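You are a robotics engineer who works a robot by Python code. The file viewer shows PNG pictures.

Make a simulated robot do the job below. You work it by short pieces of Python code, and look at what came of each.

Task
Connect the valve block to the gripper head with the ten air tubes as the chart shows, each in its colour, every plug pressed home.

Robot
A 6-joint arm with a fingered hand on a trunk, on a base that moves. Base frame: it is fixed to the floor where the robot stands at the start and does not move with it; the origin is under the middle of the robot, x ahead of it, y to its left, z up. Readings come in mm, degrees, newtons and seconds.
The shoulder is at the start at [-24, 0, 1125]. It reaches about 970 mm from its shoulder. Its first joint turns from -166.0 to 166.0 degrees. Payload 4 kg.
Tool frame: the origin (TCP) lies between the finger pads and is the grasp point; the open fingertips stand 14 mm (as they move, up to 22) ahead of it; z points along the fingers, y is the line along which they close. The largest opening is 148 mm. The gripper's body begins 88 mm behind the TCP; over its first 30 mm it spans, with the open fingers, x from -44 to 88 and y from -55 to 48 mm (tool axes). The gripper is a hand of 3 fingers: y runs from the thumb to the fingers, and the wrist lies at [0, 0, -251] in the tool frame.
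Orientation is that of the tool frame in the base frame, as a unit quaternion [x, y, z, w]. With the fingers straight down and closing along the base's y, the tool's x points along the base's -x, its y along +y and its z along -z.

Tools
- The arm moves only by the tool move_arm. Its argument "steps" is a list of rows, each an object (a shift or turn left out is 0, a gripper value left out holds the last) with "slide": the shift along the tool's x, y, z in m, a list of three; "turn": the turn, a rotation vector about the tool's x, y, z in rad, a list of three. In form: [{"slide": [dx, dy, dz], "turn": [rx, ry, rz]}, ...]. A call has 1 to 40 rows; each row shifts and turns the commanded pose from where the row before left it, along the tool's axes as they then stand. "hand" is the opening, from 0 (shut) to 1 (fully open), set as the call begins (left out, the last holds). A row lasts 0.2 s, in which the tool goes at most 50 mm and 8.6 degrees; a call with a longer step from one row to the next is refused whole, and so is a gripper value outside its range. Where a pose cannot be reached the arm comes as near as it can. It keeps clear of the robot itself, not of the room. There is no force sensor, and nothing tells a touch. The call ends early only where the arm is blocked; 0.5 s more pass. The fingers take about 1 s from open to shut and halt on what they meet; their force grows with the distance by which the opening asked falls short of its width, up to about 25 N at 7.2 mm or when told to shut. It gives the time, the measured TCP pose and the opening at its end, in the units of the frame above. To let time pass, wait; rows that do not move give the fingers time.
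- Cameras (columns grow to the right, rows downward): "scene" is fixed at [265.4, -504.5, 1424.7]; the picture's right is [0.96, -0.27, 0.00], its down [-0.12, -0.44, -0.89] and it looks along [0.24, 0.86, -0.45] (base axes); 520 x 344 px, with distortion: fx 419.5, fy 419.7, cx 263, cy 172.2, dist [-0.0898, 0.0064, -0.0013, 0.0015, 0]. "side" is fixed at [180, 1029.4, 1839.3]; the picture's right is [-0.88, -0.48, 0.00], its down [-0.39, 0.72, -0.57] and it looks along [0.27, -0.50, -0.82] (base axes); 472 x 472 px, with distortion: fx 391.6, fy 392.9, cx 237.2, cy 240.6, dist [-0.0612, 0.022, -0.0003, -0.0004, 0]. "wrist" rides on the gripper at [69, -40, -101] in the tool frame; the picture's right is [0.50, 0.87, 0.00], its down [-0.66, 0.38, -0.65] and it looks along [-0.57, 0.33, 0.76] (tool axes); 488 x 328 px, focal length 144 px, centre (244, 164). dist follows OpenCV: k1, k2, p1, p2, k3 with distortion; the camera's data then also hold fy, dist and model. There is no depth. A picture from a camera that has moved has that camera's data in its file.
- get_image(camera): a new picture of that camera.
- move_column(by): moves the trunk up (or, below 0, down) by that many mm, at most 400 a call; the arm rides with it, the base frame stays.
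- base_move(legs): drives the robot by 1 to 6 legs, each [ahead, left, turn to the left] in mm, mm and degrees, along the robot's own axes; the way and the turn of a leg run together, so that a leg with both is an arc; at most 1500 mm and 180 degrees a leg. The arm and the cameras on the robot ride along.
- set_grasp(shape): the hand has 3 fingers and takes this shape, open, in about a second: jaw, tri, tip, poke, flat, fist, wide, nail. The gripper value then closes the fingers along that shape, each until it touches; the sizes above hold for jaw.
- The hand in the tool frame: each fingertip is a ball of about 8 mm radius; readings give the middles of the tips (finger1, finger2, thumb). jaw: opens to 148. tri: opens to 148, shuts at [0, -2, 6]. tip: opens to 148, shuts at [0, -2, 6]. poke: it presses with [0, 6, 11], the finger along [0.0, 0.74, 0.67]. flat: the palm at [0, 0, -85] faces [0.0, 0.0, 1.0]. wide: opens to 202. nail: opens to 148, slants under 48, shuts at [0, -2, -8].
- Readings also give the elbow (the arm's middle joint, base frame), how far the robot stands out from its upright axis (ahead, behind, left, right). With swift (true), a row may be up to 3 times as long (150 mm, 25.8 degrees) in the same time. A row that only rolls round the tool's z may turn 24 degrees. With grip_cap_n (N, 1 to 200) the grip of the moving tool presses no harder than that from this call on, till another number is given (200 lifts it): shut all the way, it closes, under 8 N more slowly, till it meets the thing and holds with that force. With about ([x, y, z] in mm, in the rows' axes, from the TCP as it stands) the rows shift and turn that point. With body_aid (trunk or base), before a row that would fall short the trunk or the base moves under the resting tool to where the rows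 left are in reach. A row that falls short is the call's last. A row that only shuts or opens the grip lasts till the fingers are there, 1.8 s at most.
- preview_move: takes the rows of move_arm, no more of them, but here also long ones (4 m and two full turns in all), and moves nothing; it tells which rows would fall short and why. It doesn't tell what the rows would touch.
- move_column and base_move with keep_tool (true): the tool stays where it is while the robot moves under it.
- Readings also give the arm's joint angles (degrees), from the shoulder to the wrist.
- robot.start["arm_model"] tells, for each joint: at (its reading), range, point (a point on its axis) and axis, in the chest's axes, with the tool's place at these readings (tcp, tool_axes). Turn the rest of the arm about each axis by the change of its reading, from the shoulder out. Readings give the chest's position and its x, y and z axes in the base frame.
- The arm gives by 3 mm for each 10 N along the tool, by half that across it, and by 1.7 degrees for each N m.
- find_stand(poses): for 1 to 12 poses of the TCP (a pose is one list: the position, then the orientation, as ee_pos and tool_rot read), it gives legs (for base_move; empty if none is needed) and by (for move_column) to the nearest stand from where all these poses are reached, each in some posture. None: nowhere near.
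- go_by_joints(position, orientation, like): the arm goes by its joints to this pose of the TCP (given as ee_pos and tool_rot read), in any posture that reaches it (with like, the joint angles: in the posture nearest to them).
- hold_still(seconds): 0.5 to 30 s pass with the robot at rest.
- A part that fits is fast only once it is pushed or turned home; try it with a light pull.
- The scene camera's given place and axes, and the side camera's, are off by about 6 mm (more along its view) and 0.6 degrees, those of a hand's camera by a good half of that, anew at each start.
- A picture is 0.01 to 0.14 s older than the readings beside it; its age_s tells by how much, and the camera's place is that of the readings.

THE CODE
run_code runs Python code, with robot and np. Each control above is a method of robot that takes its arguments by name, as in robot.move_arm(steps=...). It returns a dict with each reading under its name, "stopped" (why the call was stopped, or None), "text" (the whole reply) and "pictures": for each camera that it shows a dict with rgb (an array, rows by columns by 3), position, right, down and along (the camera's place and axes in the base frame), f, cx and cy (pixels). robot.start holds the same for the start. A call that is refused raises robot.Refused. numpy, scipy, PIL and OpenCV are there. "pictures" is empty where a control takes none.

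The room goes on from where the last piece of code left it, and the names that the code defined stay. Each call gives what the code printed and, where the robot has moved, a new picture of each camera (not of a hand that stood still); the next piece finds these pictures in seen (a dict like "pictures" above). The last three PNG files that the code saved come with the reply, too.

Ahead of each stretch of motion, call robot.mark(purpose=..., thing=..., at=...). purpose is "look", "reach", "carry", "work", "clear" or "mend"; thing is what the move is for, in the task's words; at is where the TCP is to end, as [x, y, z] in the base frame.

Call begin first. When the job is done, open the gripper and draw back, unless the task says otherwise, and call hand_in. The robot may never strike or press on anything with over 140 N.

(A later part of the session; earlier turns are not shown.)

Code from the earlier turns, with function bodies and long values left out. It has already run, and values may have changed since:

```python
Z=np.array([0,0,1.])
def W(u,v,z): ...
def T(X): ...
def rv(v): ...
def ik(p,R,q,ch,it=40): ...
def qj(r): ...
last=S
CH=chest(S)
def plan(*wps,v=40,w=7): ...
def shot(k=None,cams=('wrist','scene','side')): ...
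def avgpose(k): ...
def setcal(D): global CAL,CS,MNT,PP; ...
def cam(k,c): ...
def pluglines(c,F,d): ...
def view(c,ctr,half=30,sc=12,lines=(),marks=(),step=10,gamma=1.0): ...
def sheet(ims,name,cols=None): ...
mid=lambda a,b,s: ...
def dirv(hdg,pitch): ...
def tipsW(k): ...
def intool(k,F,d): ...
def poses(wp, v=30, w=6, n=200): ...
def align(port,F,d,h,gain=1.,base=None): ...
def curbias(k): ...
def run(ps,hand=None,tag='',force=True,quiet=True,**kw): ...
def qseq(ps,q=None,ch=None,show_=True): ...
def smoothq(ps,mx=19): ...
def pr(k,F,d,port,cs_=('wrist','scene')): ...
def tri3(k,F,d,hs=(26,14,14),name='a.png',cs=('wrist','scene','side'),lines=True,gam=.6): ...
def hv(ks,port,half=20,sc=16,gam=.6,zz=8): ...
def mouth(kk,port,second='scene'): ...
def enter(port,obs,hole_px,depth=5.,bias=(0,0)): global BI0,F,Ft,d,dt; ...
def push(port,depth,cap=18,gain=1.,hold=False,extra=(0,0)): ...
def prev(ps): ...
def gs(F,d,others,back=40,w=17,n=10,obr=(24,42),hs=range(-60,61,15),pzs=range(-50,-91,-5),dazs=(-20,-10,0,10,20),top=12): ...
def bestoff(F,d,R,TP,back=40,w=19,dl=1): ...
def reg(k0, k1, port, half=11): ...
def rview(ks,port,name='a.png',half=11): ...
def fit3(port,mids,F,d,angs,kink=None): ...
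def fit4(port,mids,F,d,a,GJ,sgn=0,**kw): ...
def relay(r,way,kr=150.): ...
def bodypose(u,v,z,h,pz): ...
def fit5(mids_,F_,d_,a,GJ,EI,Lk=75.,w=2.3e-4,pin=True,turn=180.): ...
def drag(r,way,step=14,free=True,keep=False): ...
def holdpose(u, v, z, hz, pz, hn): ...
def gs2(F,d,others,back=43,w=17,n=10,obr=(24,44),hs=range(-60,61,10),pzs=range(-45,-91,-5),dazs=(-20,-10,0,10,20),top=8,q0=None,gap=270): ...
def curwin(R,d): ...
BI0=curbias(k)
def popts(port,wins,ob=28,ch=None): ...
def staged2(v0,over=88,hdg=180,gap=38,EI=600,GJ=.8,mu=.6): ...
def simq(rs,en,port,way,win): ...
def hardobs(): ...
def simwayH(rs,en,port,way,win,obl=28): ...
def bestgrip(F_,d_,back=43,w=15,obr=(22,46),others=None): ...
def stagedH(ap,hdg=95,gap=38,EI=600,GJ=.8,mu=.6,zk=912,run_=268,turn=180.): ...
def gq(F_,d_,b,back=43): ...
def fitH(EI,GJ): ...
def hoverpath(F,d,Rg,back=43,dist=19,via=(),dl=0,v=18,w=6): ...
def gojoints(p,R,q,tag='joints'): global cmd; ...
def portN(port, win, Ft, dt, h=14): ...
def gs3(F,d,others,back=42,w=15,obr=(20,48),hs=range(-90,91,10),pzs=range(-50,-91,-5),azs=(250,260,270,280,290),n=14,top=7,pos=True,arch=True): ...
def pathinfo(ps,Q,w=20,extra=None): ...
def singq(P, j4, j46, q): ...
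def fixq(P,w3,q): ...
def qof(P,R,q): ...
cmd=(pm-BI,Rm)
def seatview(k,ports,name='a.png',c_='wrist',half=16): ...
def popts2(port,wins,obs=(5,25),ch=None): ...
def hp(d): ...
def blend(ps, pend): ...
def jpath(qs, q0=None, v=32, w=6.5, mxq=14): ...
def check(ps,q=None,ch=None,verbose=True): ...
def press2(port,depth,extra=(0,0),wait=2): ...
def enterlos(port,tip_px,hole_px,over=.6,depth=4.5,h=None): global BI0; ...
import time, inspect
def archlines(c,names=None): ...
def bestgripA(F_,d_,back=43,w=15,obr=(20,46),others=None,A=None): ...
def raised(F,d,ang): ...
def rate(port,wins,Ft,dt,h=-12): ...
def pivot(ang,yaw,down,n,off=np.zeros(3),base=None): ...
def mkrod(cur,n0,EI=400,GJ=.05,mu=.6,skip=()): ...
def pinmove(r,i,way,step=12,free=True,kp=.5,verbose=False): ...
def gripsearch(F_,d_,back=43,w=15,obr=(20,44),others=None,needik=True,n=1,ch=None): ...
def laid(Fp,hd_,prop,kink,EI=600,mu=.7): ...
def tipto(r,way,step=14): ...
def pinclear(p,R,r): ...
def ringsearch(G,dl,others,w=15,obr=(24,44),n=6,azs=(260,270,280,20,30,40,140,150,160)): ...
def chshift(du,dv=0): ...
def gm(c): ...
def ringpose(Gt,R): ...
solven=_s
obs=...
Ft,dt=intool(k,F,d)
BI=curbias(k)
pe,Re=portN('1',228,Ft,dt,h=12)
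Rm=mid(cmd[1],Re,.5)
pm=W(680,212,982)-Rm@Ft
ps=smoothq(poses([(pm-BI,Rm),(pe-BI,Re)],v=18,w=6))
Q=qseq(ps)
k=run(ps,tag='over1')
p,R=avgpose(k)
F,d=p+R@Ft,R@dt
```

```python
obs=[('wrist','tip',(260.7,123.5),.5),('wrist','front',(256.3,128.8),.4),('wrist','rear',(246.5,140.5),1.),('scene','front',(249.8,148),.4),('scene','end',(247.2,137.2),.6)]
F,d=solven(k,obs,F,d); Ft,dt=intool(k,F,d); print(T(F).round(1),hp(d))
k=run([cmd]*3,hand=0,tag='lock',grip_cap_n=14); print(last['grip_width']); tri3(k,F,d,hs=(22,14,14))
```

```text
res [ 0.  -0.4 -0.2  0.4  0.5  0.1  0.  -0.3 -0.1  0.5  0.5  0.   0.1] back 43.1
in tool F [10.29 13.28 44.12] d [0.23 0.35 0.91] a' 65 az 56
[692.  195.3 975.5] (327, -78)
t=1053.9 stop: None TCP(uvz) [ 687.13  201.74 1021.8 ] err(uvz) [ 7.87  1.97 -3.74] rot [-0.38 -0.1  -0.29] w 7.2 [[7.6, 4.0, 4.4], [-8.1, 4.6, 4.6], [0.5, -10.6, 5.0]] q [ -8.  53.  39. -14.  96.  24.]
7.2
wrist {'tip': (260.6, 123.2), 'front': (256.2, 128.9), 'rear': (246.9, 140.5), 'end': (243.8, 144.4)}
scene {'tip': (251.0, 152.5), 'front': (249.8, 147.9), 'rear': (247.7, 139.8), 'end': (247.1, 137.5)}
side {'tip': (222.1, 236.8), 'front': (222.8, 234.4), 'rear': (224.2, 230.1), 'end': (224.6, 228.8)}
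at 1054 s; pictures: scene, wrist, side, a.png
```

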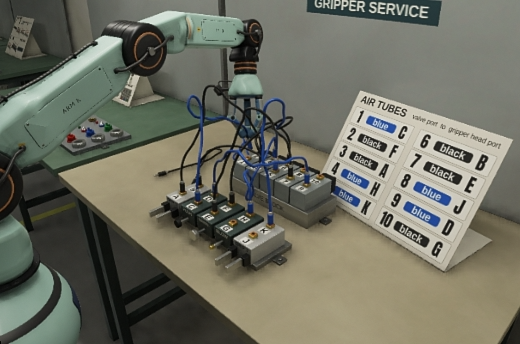

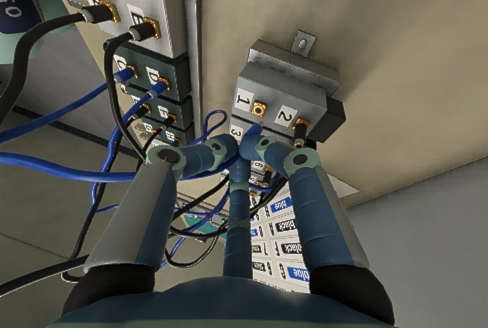

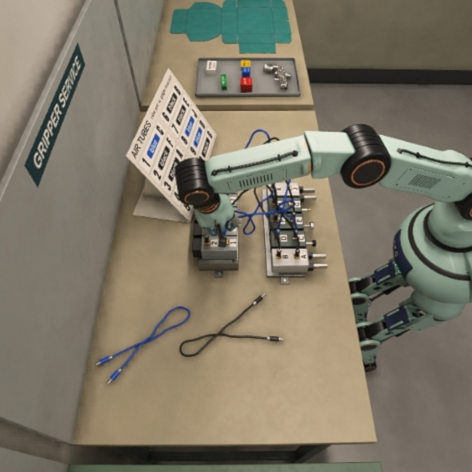

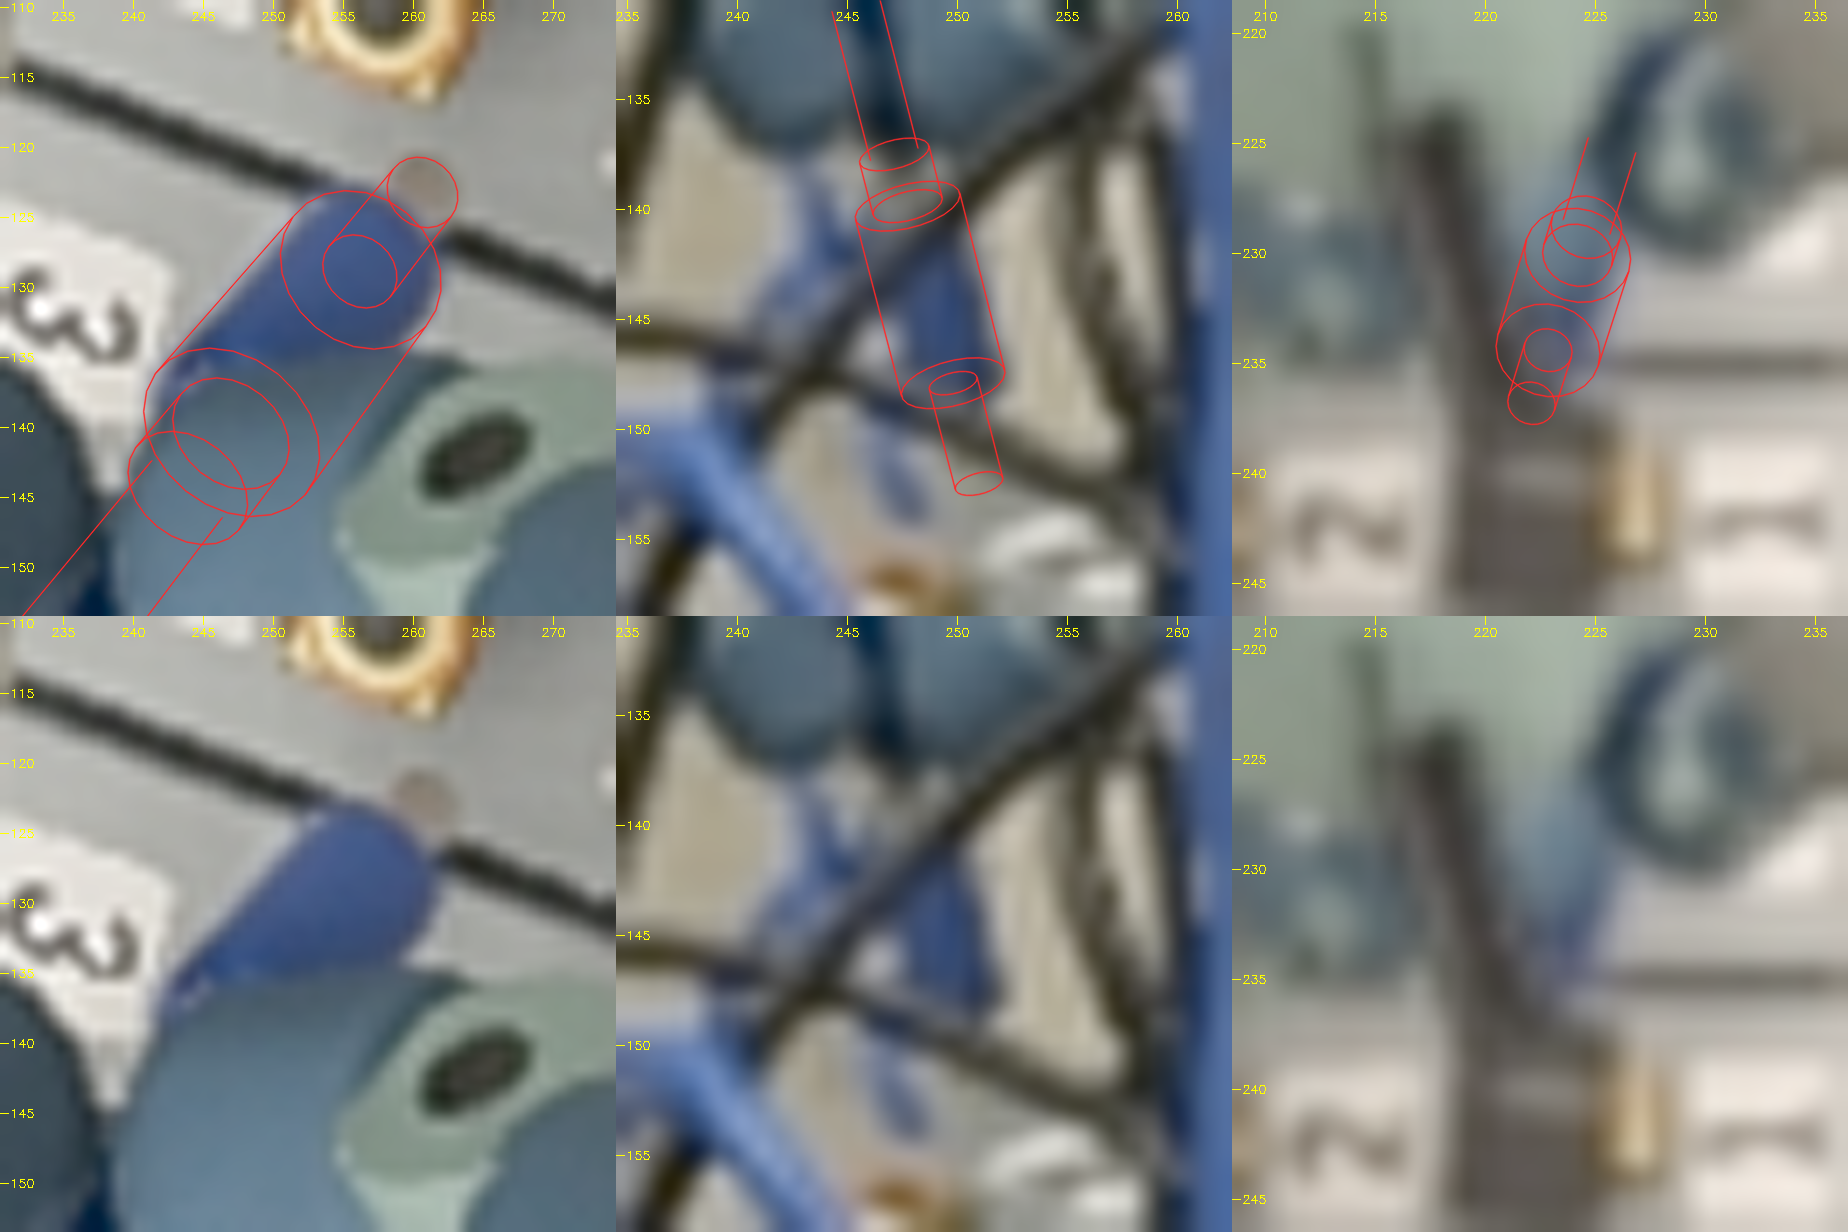

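```python
BI=curbias(k); hs=cam(k,'wrist').onz(np.array((257.8,110.0)),PP['1'][2]); print((T(hs)-T(PP['1'])).round(1))
p0,R0=avgpose(k); F,d=p0+R0@Ft,R0@dt
for yaw in (0,12,24):
  for gain in (.3,.5,.7):
    p,R=align('1',F,d,2.6,gain); tip=PP['1']+Z*2.6; Q_=rv(Z*np.radians(yaw)); p=tip+Q_@(p+BI-tip); R=Q_@R; q,ok=ik(p,R,qj(last),CH); print(yaw,gain,ok,q.round())
```

```text
[-0.2 -0.1  0. ]
0 0.3 True [ -8.  55.  36. -11.  99.  23.]
0 0.5 True [ -7.  60.  27. -10. 105.  20.]
0 0.7 False [ -6.  63.  20.  -9. 110.  19.]
12 0.3 True [ -9.  52.  44. -15.  93.  13.]
12 0.5 True [ -8.  55.  36. -14.  98.  11.]
12 0.7 True [ -8.  60.  26. -13. 105.   9.]
24 0.3 True [-10.  48.  51. -17.  87.   4.]
24 0.5 True [ -9.  51.  45. -17.  92.   2.]
24 0.7 True [ -9.  55.  38. -16.  97.  -0.]
at 1054 s; pictures: none, as the robot has not moved
```

```python
p,R=align('1',F,d,3.0,.55,base=(p0,R0)); tip=PP['1']+Z*3.0; Q_=rv(Z*np.radians(15)); p=tip+Q_@(p-tip); R=Q_@R
robot.mark(purpose='work',thing='press the plug into port 1',at=(p-Z*18).round().tolist())
k=run(plan((p-BI,R),v=6,w=4),tag='align1'); time.sleep(.4); shot(k); p,R=avgpose(k); F,d=p+R@Ft,R@dt
print('tip',(T(F+14*d)-T(PP['1'])).round(1),T(d).round(2)); mouth(k,'1')
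```

```text
t=1055.4 stop: None TCP(uvz) [ 682.64  203.34 1013.5 ] err(uvz) [ 6.5   1.7  -3.47] rot [-0.02 -0.22 -0.21] w 7.6 [[7.6, 4.0, 4.4], [-8.1, 4.6, 4.6], [0.5, -10.6, 5.0]] q [ -9.  55.  37. -14.  98.   9.]
tip [-0.4  0.4  2.8] [ 0.1  -0.03 -0.99]
wrist {'tip': (260.7, 123.3), 'front': (256.2, 128.9), 'rear': (247.0, 140.6), 'end': (243.9, 144.4)} hole [261.4 122.5]
scene {'tip': (247.1, 155.9), 'front': (246.5, 151.3), 'rear': (245.4, 143.2), 'end': (245.1, 140.8)} hole [247.3 156.9]
at 1055 s; pictures: scene, wrist, side, a.png
```

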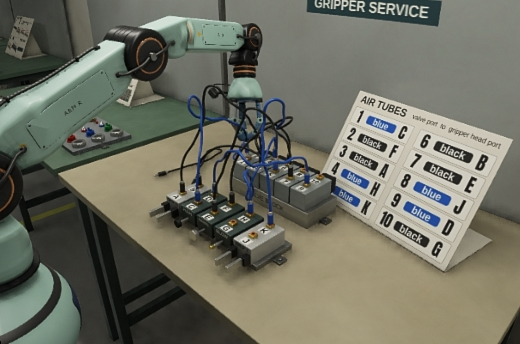

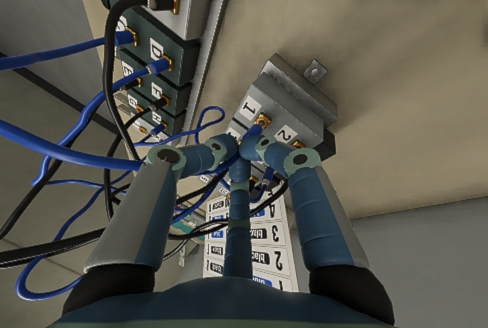

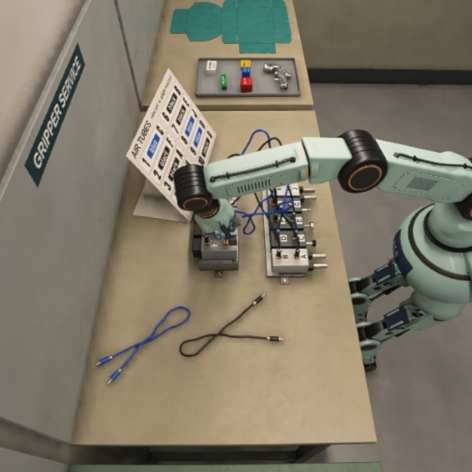

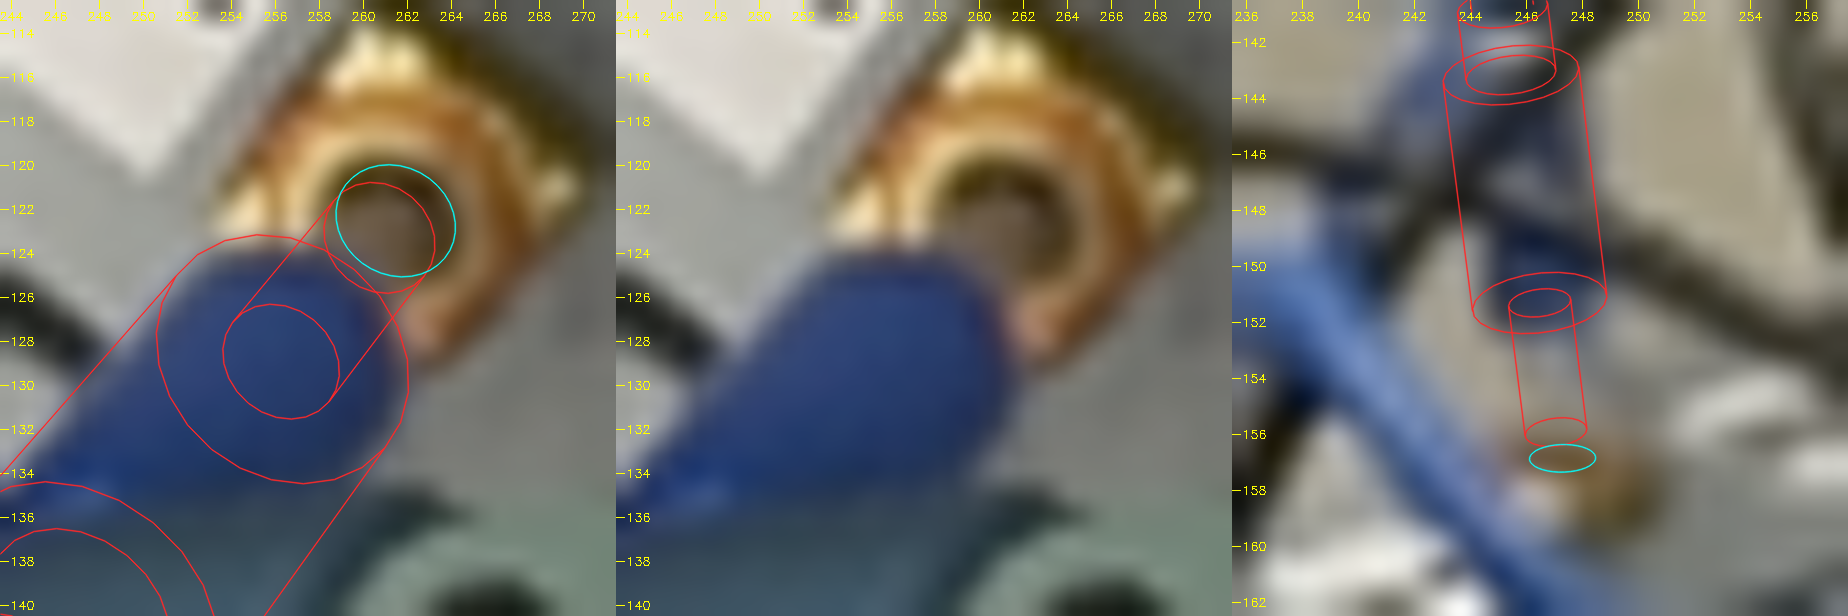

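```python
obs=[('wrist','tip',(260.5,123.4),.3),('wrist','front',(256.2,129.0),.3),('scene','front',(246.7,151.5)),('scene','rear',(245.6,143.3),.6)]
k=enter('1',obs,(261.1,122.4),depth=5)
```

```text
res [-0.1 -0.   0.1  0.1 -0.2  0.1  0.1  0.   0.2  0.   0. ] back 43.7
in tool F [ 9.94 13.54 44.74] d [0.23 0.33 0.92] a' 66 az 56
hole [-0.4 -0.1  0. ] shift [0.1 0.1 0. ] h 2.2 [ 0.08 -0.04 -1.  ]
t=1056.9 stop: None TCP(uvz) [ 685.79  203.64 1006.1 ] err(uvz) [ 9.5   1.92 -3.66] rot [ 0.01 -0.35 -0.45] w 7.5 [[5.2, 5.6, 4.7], [-8.1, 4.6, 4.6], [-0.5, -10.1, 5.5]] q [ -8.  55.  38. -14.  97.   9.]
give [ 1.8 -0.3  0.5]
at 1057 s; pictures: scene, wrist, side, a.png
```

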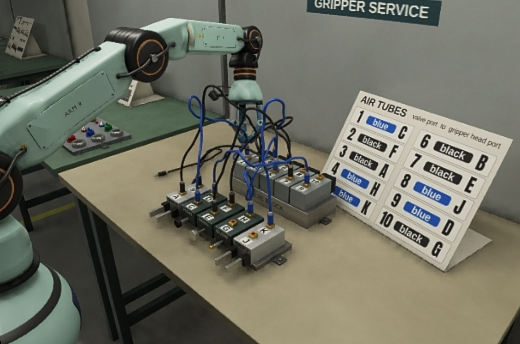

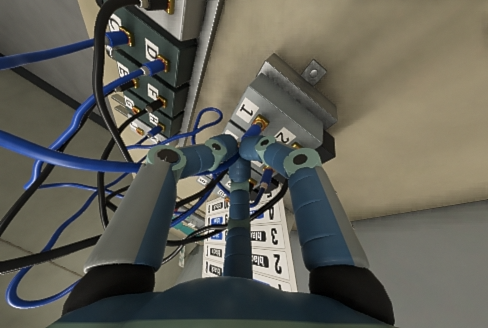

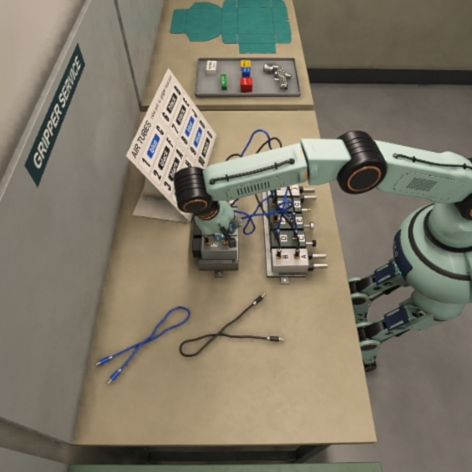

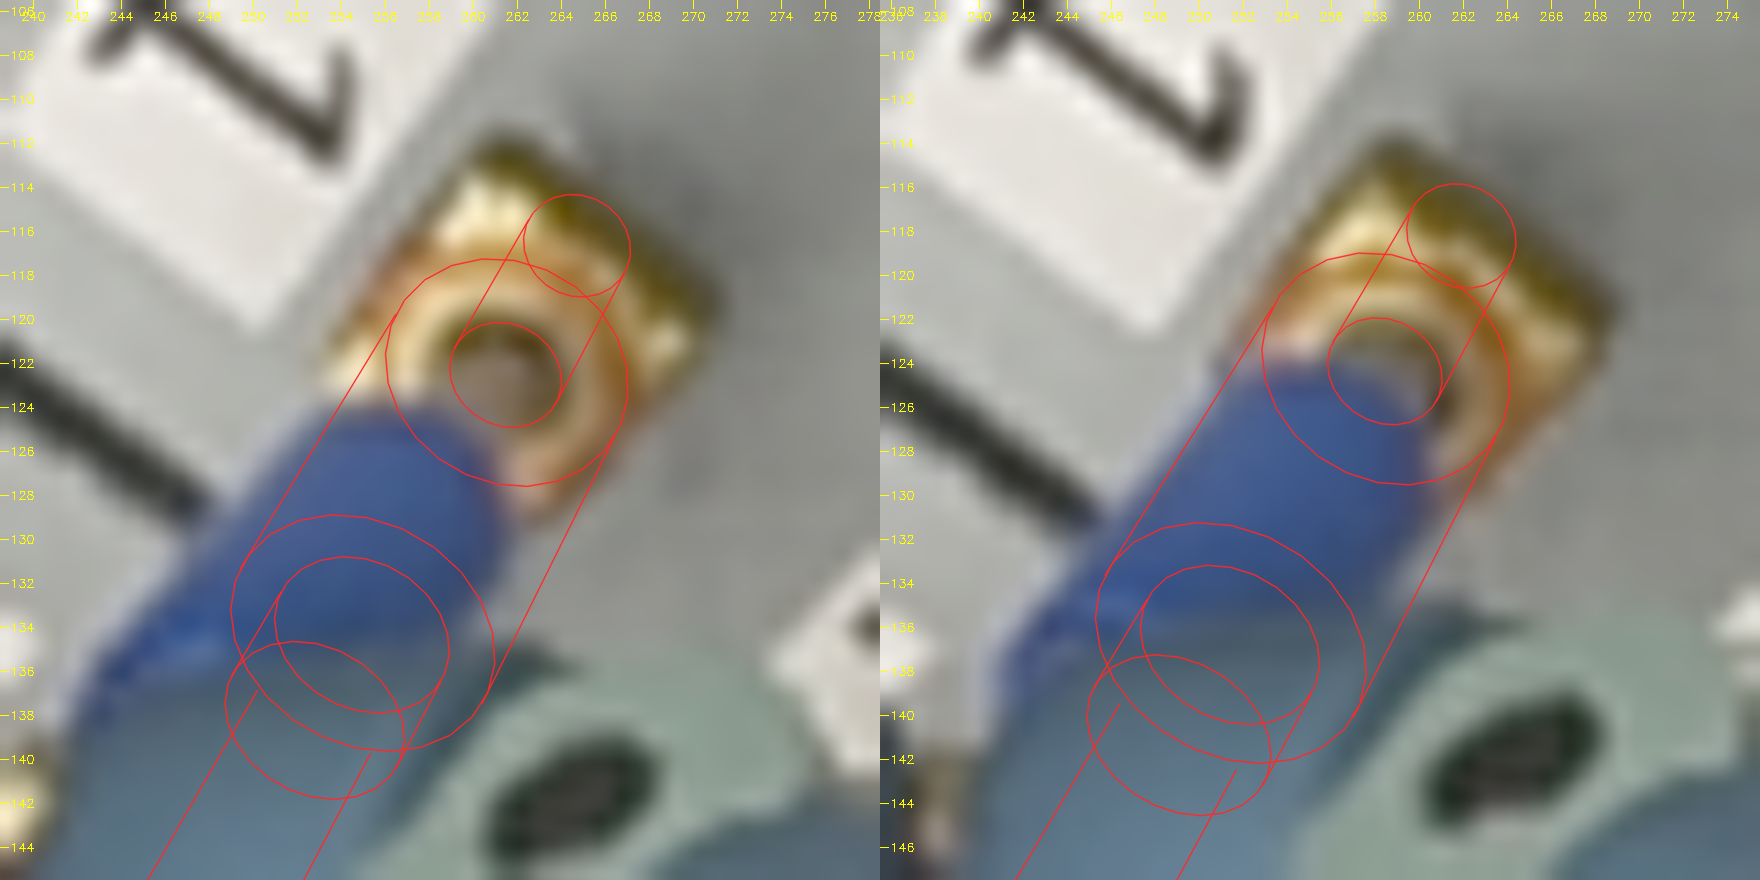

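```python
import time, inspect
k0=k
hv([k],'1',sc=22)
print(T(F).round(1),T(d).round(2), (T(tipsW(k).mean(0))-T(PP['1'])).round(1))
p,R=cmd; print(T(R[:,2]).round(2), last['joints'] if 'joints' in last else last.keys())
```

```text
[684.7 200.3 965.6] [ 0.08 -0.04 -1.  ] [-2.2  0.7 52.8]
[-0.25 -0.27 -0.93] dict_keys(['stopped', 'text', 'time', 'ee_pos', 'tool_rot', 'grip_width', 'shape', 'fingertips', 'joint angles', 'elbow', "joints allow a turn about the tool's z of", 'trunk travel left (down, up)', 'robot x, y, heading', 'stands out', 'chest position', 'chest axes', 'pictures'])
at 1057 s; pictures: a.png
```

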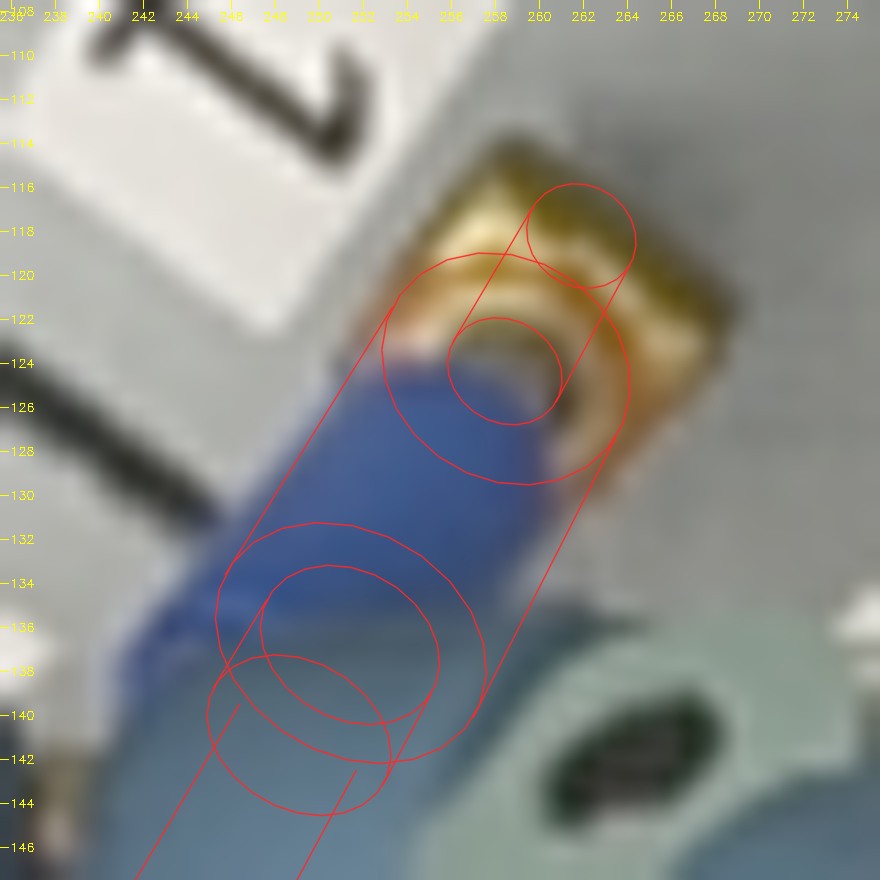

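```python
k=push('1',8,gain=.6,cap=14)
```

```text
t=1057.9 stop: None TCP(uvz) [ 686.04  204.07 1001.5 ] err(uvz) [ 8.41  2.75 -0.26] rot [-0.14 -0.31 -0.44] w 8.1 [[6.1, 3.5, 3.9], [-9.4, 5.1, 3.9], [-0.5, -10.1, 5.5]] q [ -8.  56.  37. -14.  97.   9.]
give [0.5 0.2 3.1] [[6.1, 3.5, 3.9], [-9.4, 5.1, 3.9], [-0.5, -10.1, 5.5]] tips [-2.5  0.7 48.1]
at 1058 s; pictures: scene, wrist, side, a.png
```

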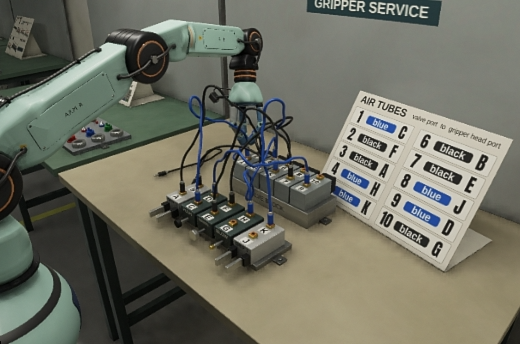

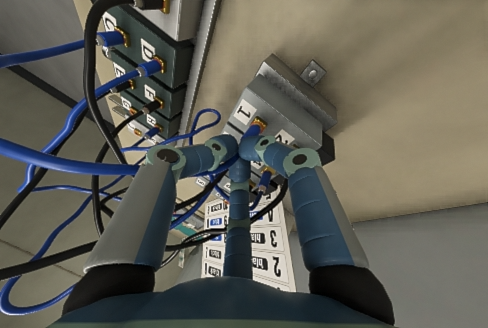

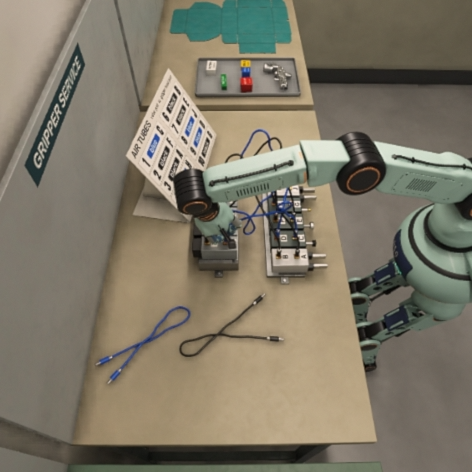

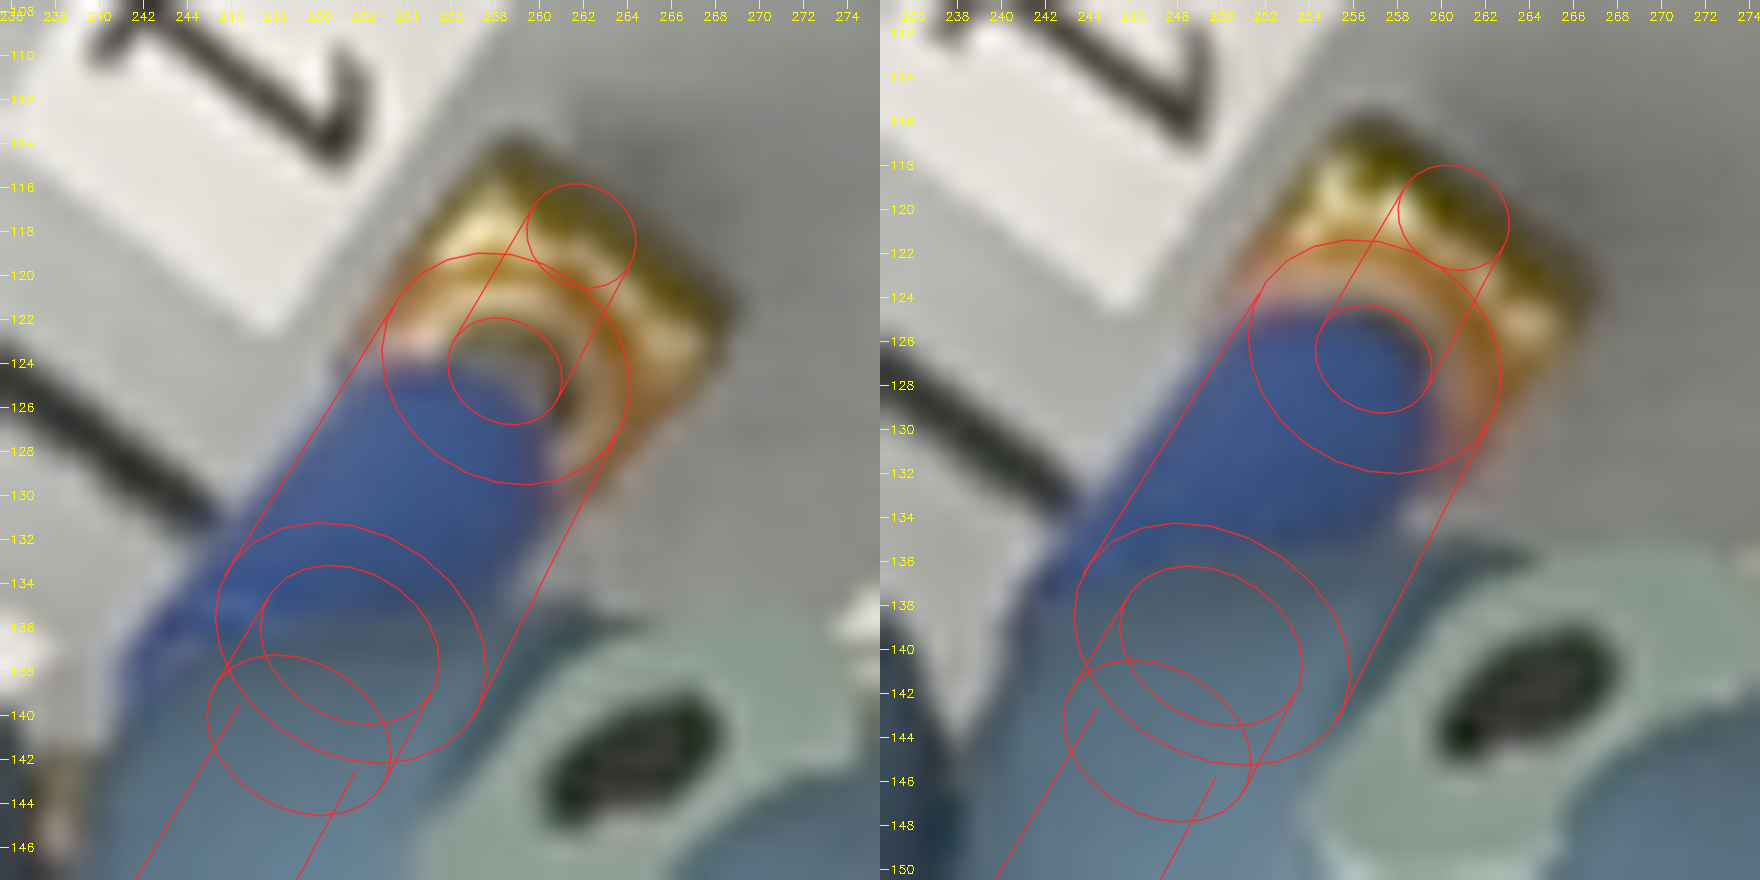

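```python
cc=cam(k,'wrist')
for z in (0,12,24):
    c0=cc.proj(PP['1']+Z*z); print(z,c0.round(1),'du',(cc.proj(PP['1']+Z*z+W(1,0,0))-c0).round(2),'dv',(cc.proj(PP['1']+Z*z+W(0,1,0))-c0).round(2))
print([(T(t)-T(PP['1'])).round(1) for t in tipsW(k)])
ims=[]
for c_ in ('scene','side'):
    cc=cam(k,c_); ims.append(view(cc,cc.proj(PP['1']+Z*20),20,20,pluglines(cc,PP['1'],-Z),gamma=.7,step=5))
sheet(ims,'a.png',2)
```

```text
0 [256.9 126.8] du [0.74 0.55] dv [ 0.49 -0.61]
12 [253.4 133. ] du [0.78 0.57] dv [ 0.5  -0.61]
24 [249.6 139.7] du [0.83 0.6 ] dv [ 0.5 -0.6]
[array([ 1.2,  7.8, 45.6]), array([ 3.3, -7.1, 49.4]), array([-12.1,   1.5,  49.3])]
at 1058 s; pictures: a.png
```

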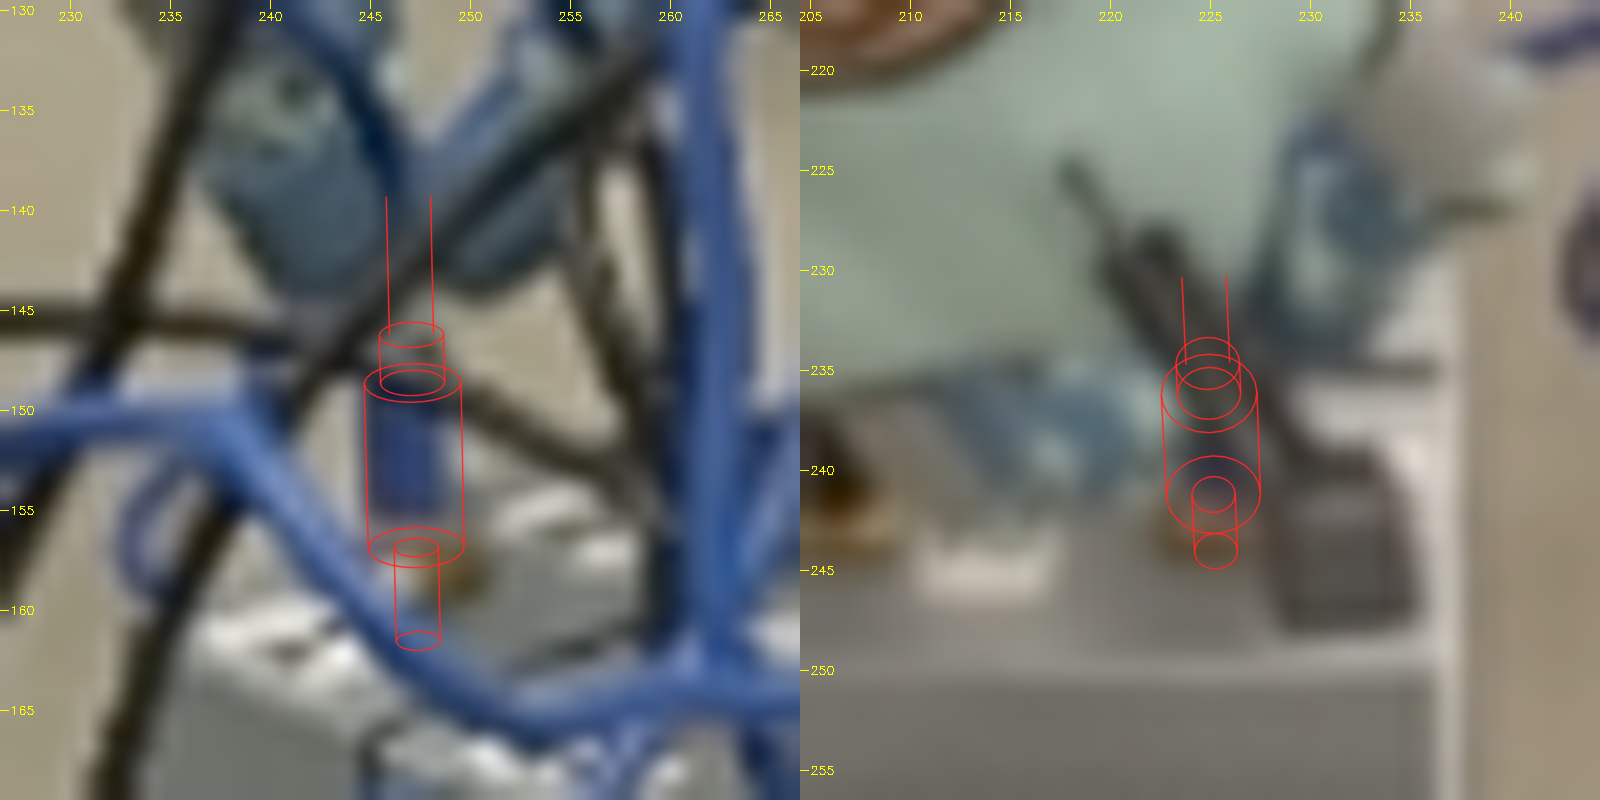

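```python
ps=pivot(9,0,5,3,off=W(2.8,-.3,0))
robot.mark(purpose='work',thing='press the plug into port 1',at=[float(x) for x in ps[-1][0]])
k1=k; k=run(ps,hand=0,tag='piv1',grip_cap_n=16)
print('give',T(curbias(k)-BI0).round(1),last['fingertips'],'tips',(T(tipsW(k).mean(0))-T(PP['1'])).round(1)); hv([k1,k],'1',sc=22)
```

```text
t=1058.9 stop: None TCP(uvz) [687.8  202.51 996.5 ] err(uvz) [ 7.94  2.09 -0.51] rot [-0.07  0.11  0.15] w 8.2 [[6.1, 3.5, 3.9], [-9.4, 5.1, 3.9], [-0.5, -10.1, 5.5]] q [-6. 48. 51. -9. 83.  8.]
give [0.5 0.1 3.2] [[6.1, 3.5, 3.9], [-9.4, 5.1, 3.9], [-0.5, -10.1, 5.5]] tips [ 0.1  0.1 43.1]
at 1059 s; pictures: scene, wrist, side, a.png
```

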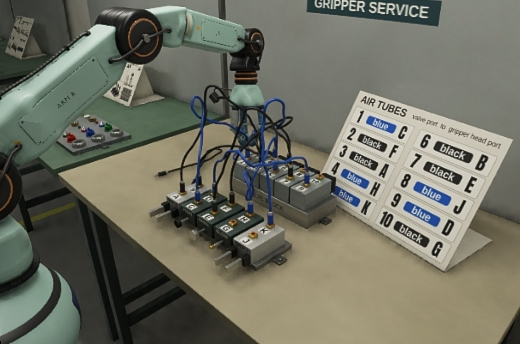

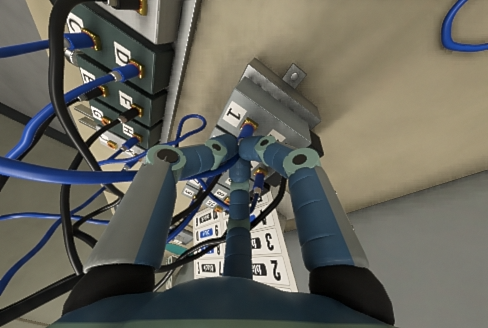

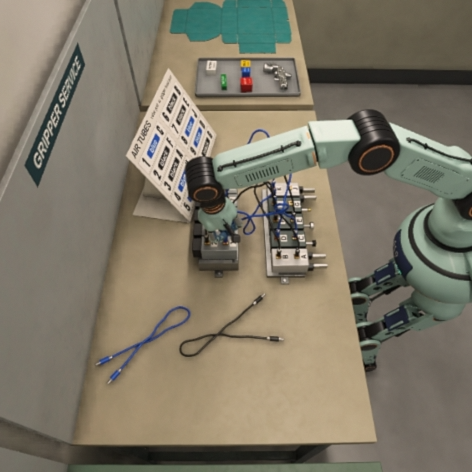

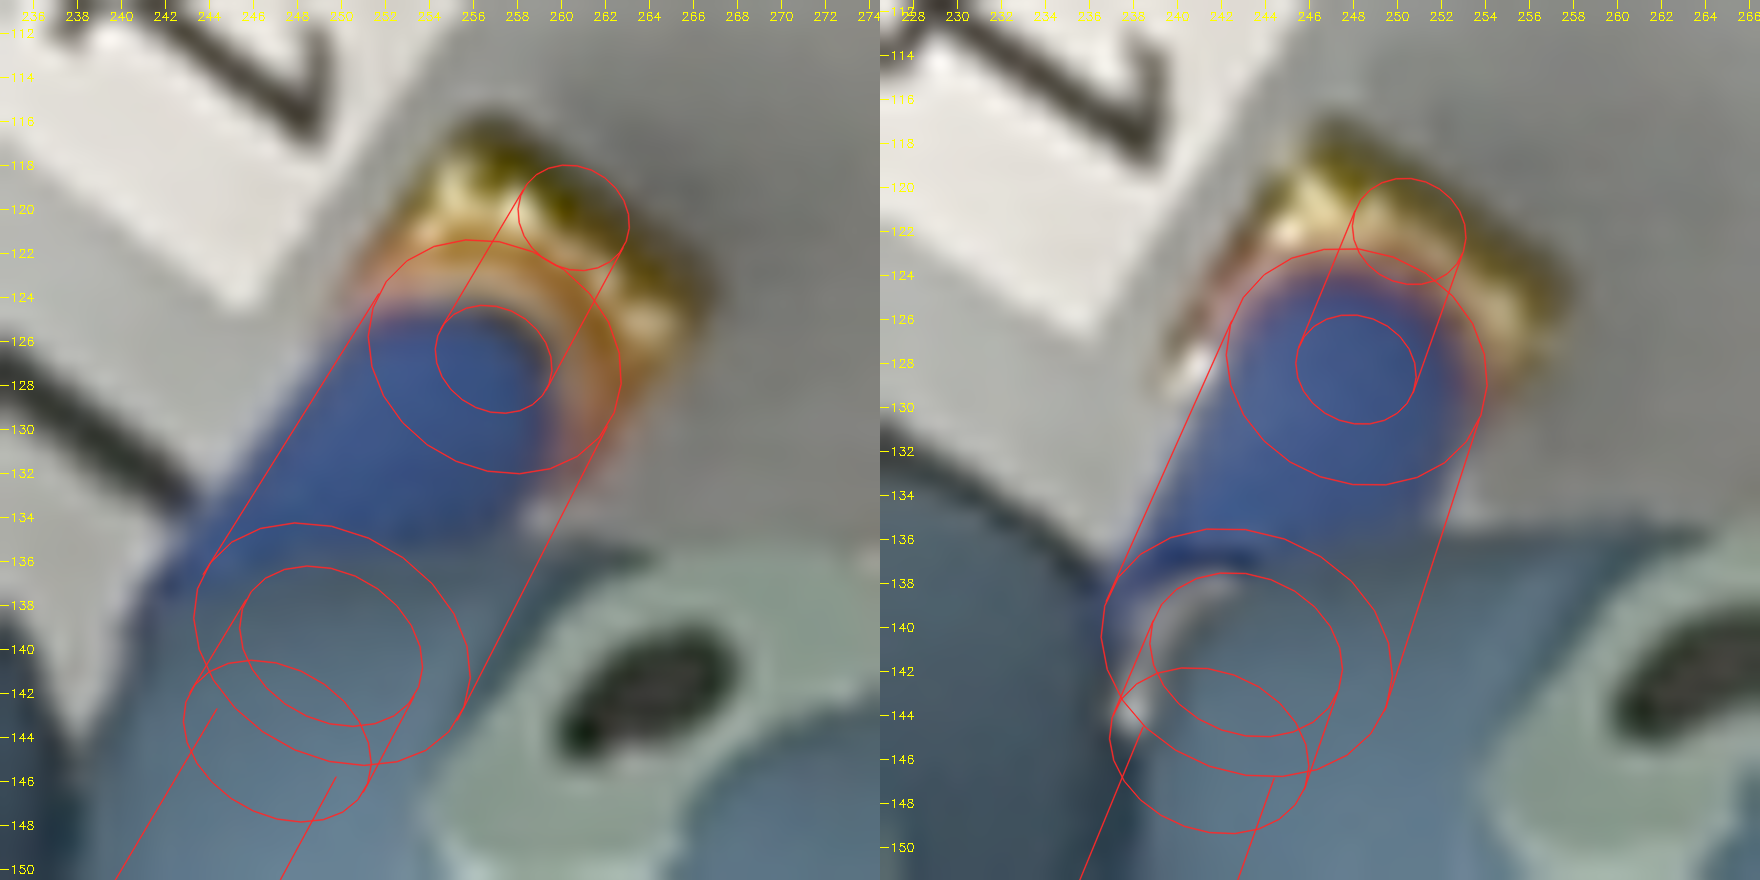

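```python
k=press2('1',10,wait=1)
```

```text
t=1060.2 stop: None TCP(uvz) [687.77 202.07 993.7 ] err(uvz) [7.92 1.64 6.69] rot [-0.17 -0.21  0.03] w 8.2 [[6.0, 4.3, 3.5], [-9.4, 5.1, 3.9], [-0.5, -10.1, 5.5]] q [-6. 48. 52. -9. 82.  8.]
give [ 0.9 -0.2  9.9] [[6.0, 4.3, 3.5], [-9.4, 5.1, 3.9], [-0.5, -10.1, 5.5]] tips [ 0.8 -0.1 39.8]
at 1060 s; pictures: scene, wrist, side, a.png
```

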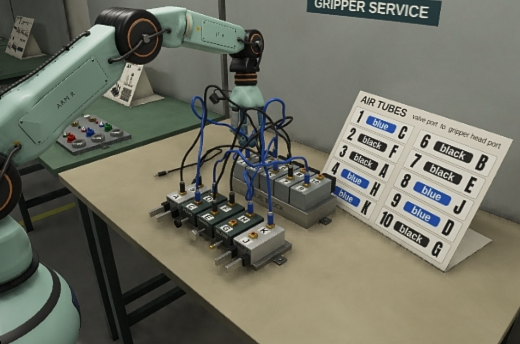

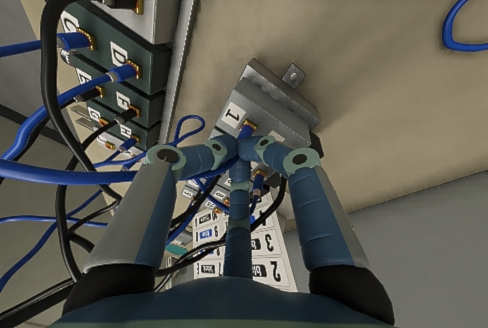

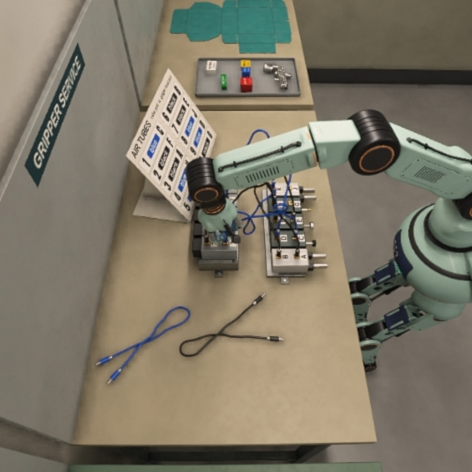

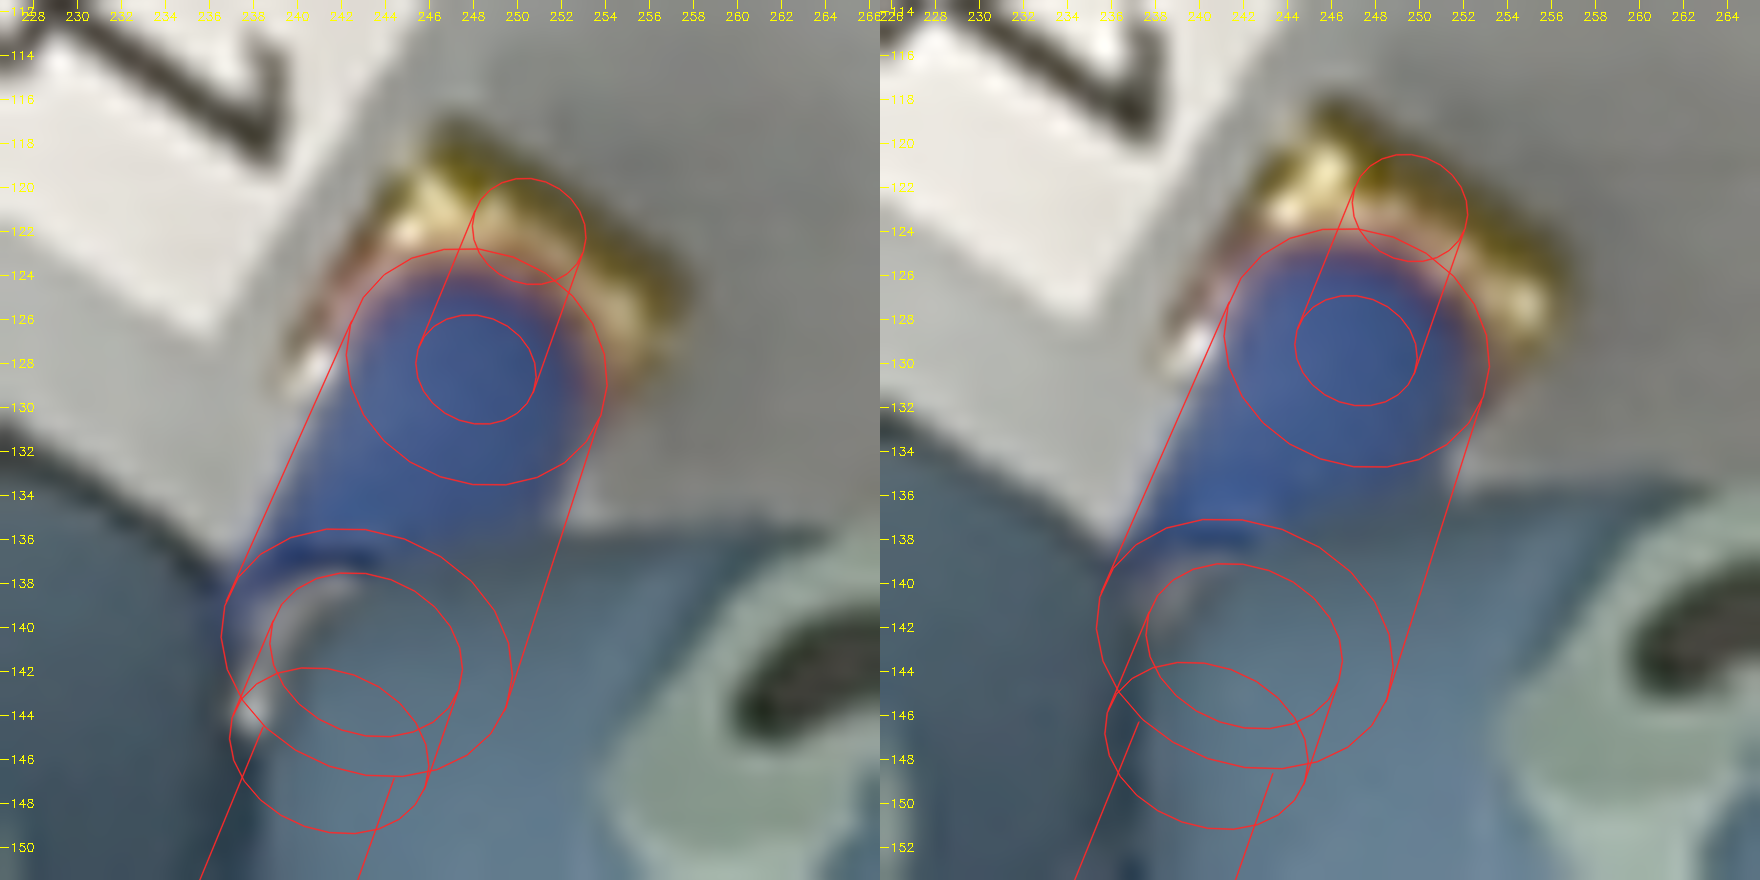

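```python
k=press2('1',2.2,wait=0)
```

```text
t=1060.9 stop: None TCP(uvz) [687.74 202.2  993.4 ] err(uvz) [7.88 1.78 8.59] rot [-0.11 -0.31  0.03] w 8.8 [[6.0, 4.3, 3.5], [-9.4, 5.1, 3.9], [-0.5, -10.1, 5.5]] q [-6. 48. 52. -9. 82.  8.]
give [ 1.1 -0.2 12.1] [[6.0, 4.3, 3.5], [-9.4, 5.1, 3.9], [-0.5, -10.1, 5.5]] tips [ 1.  -0.1 39.8]
at 1061 s; pictures: scene, wrist, side, a.png
```

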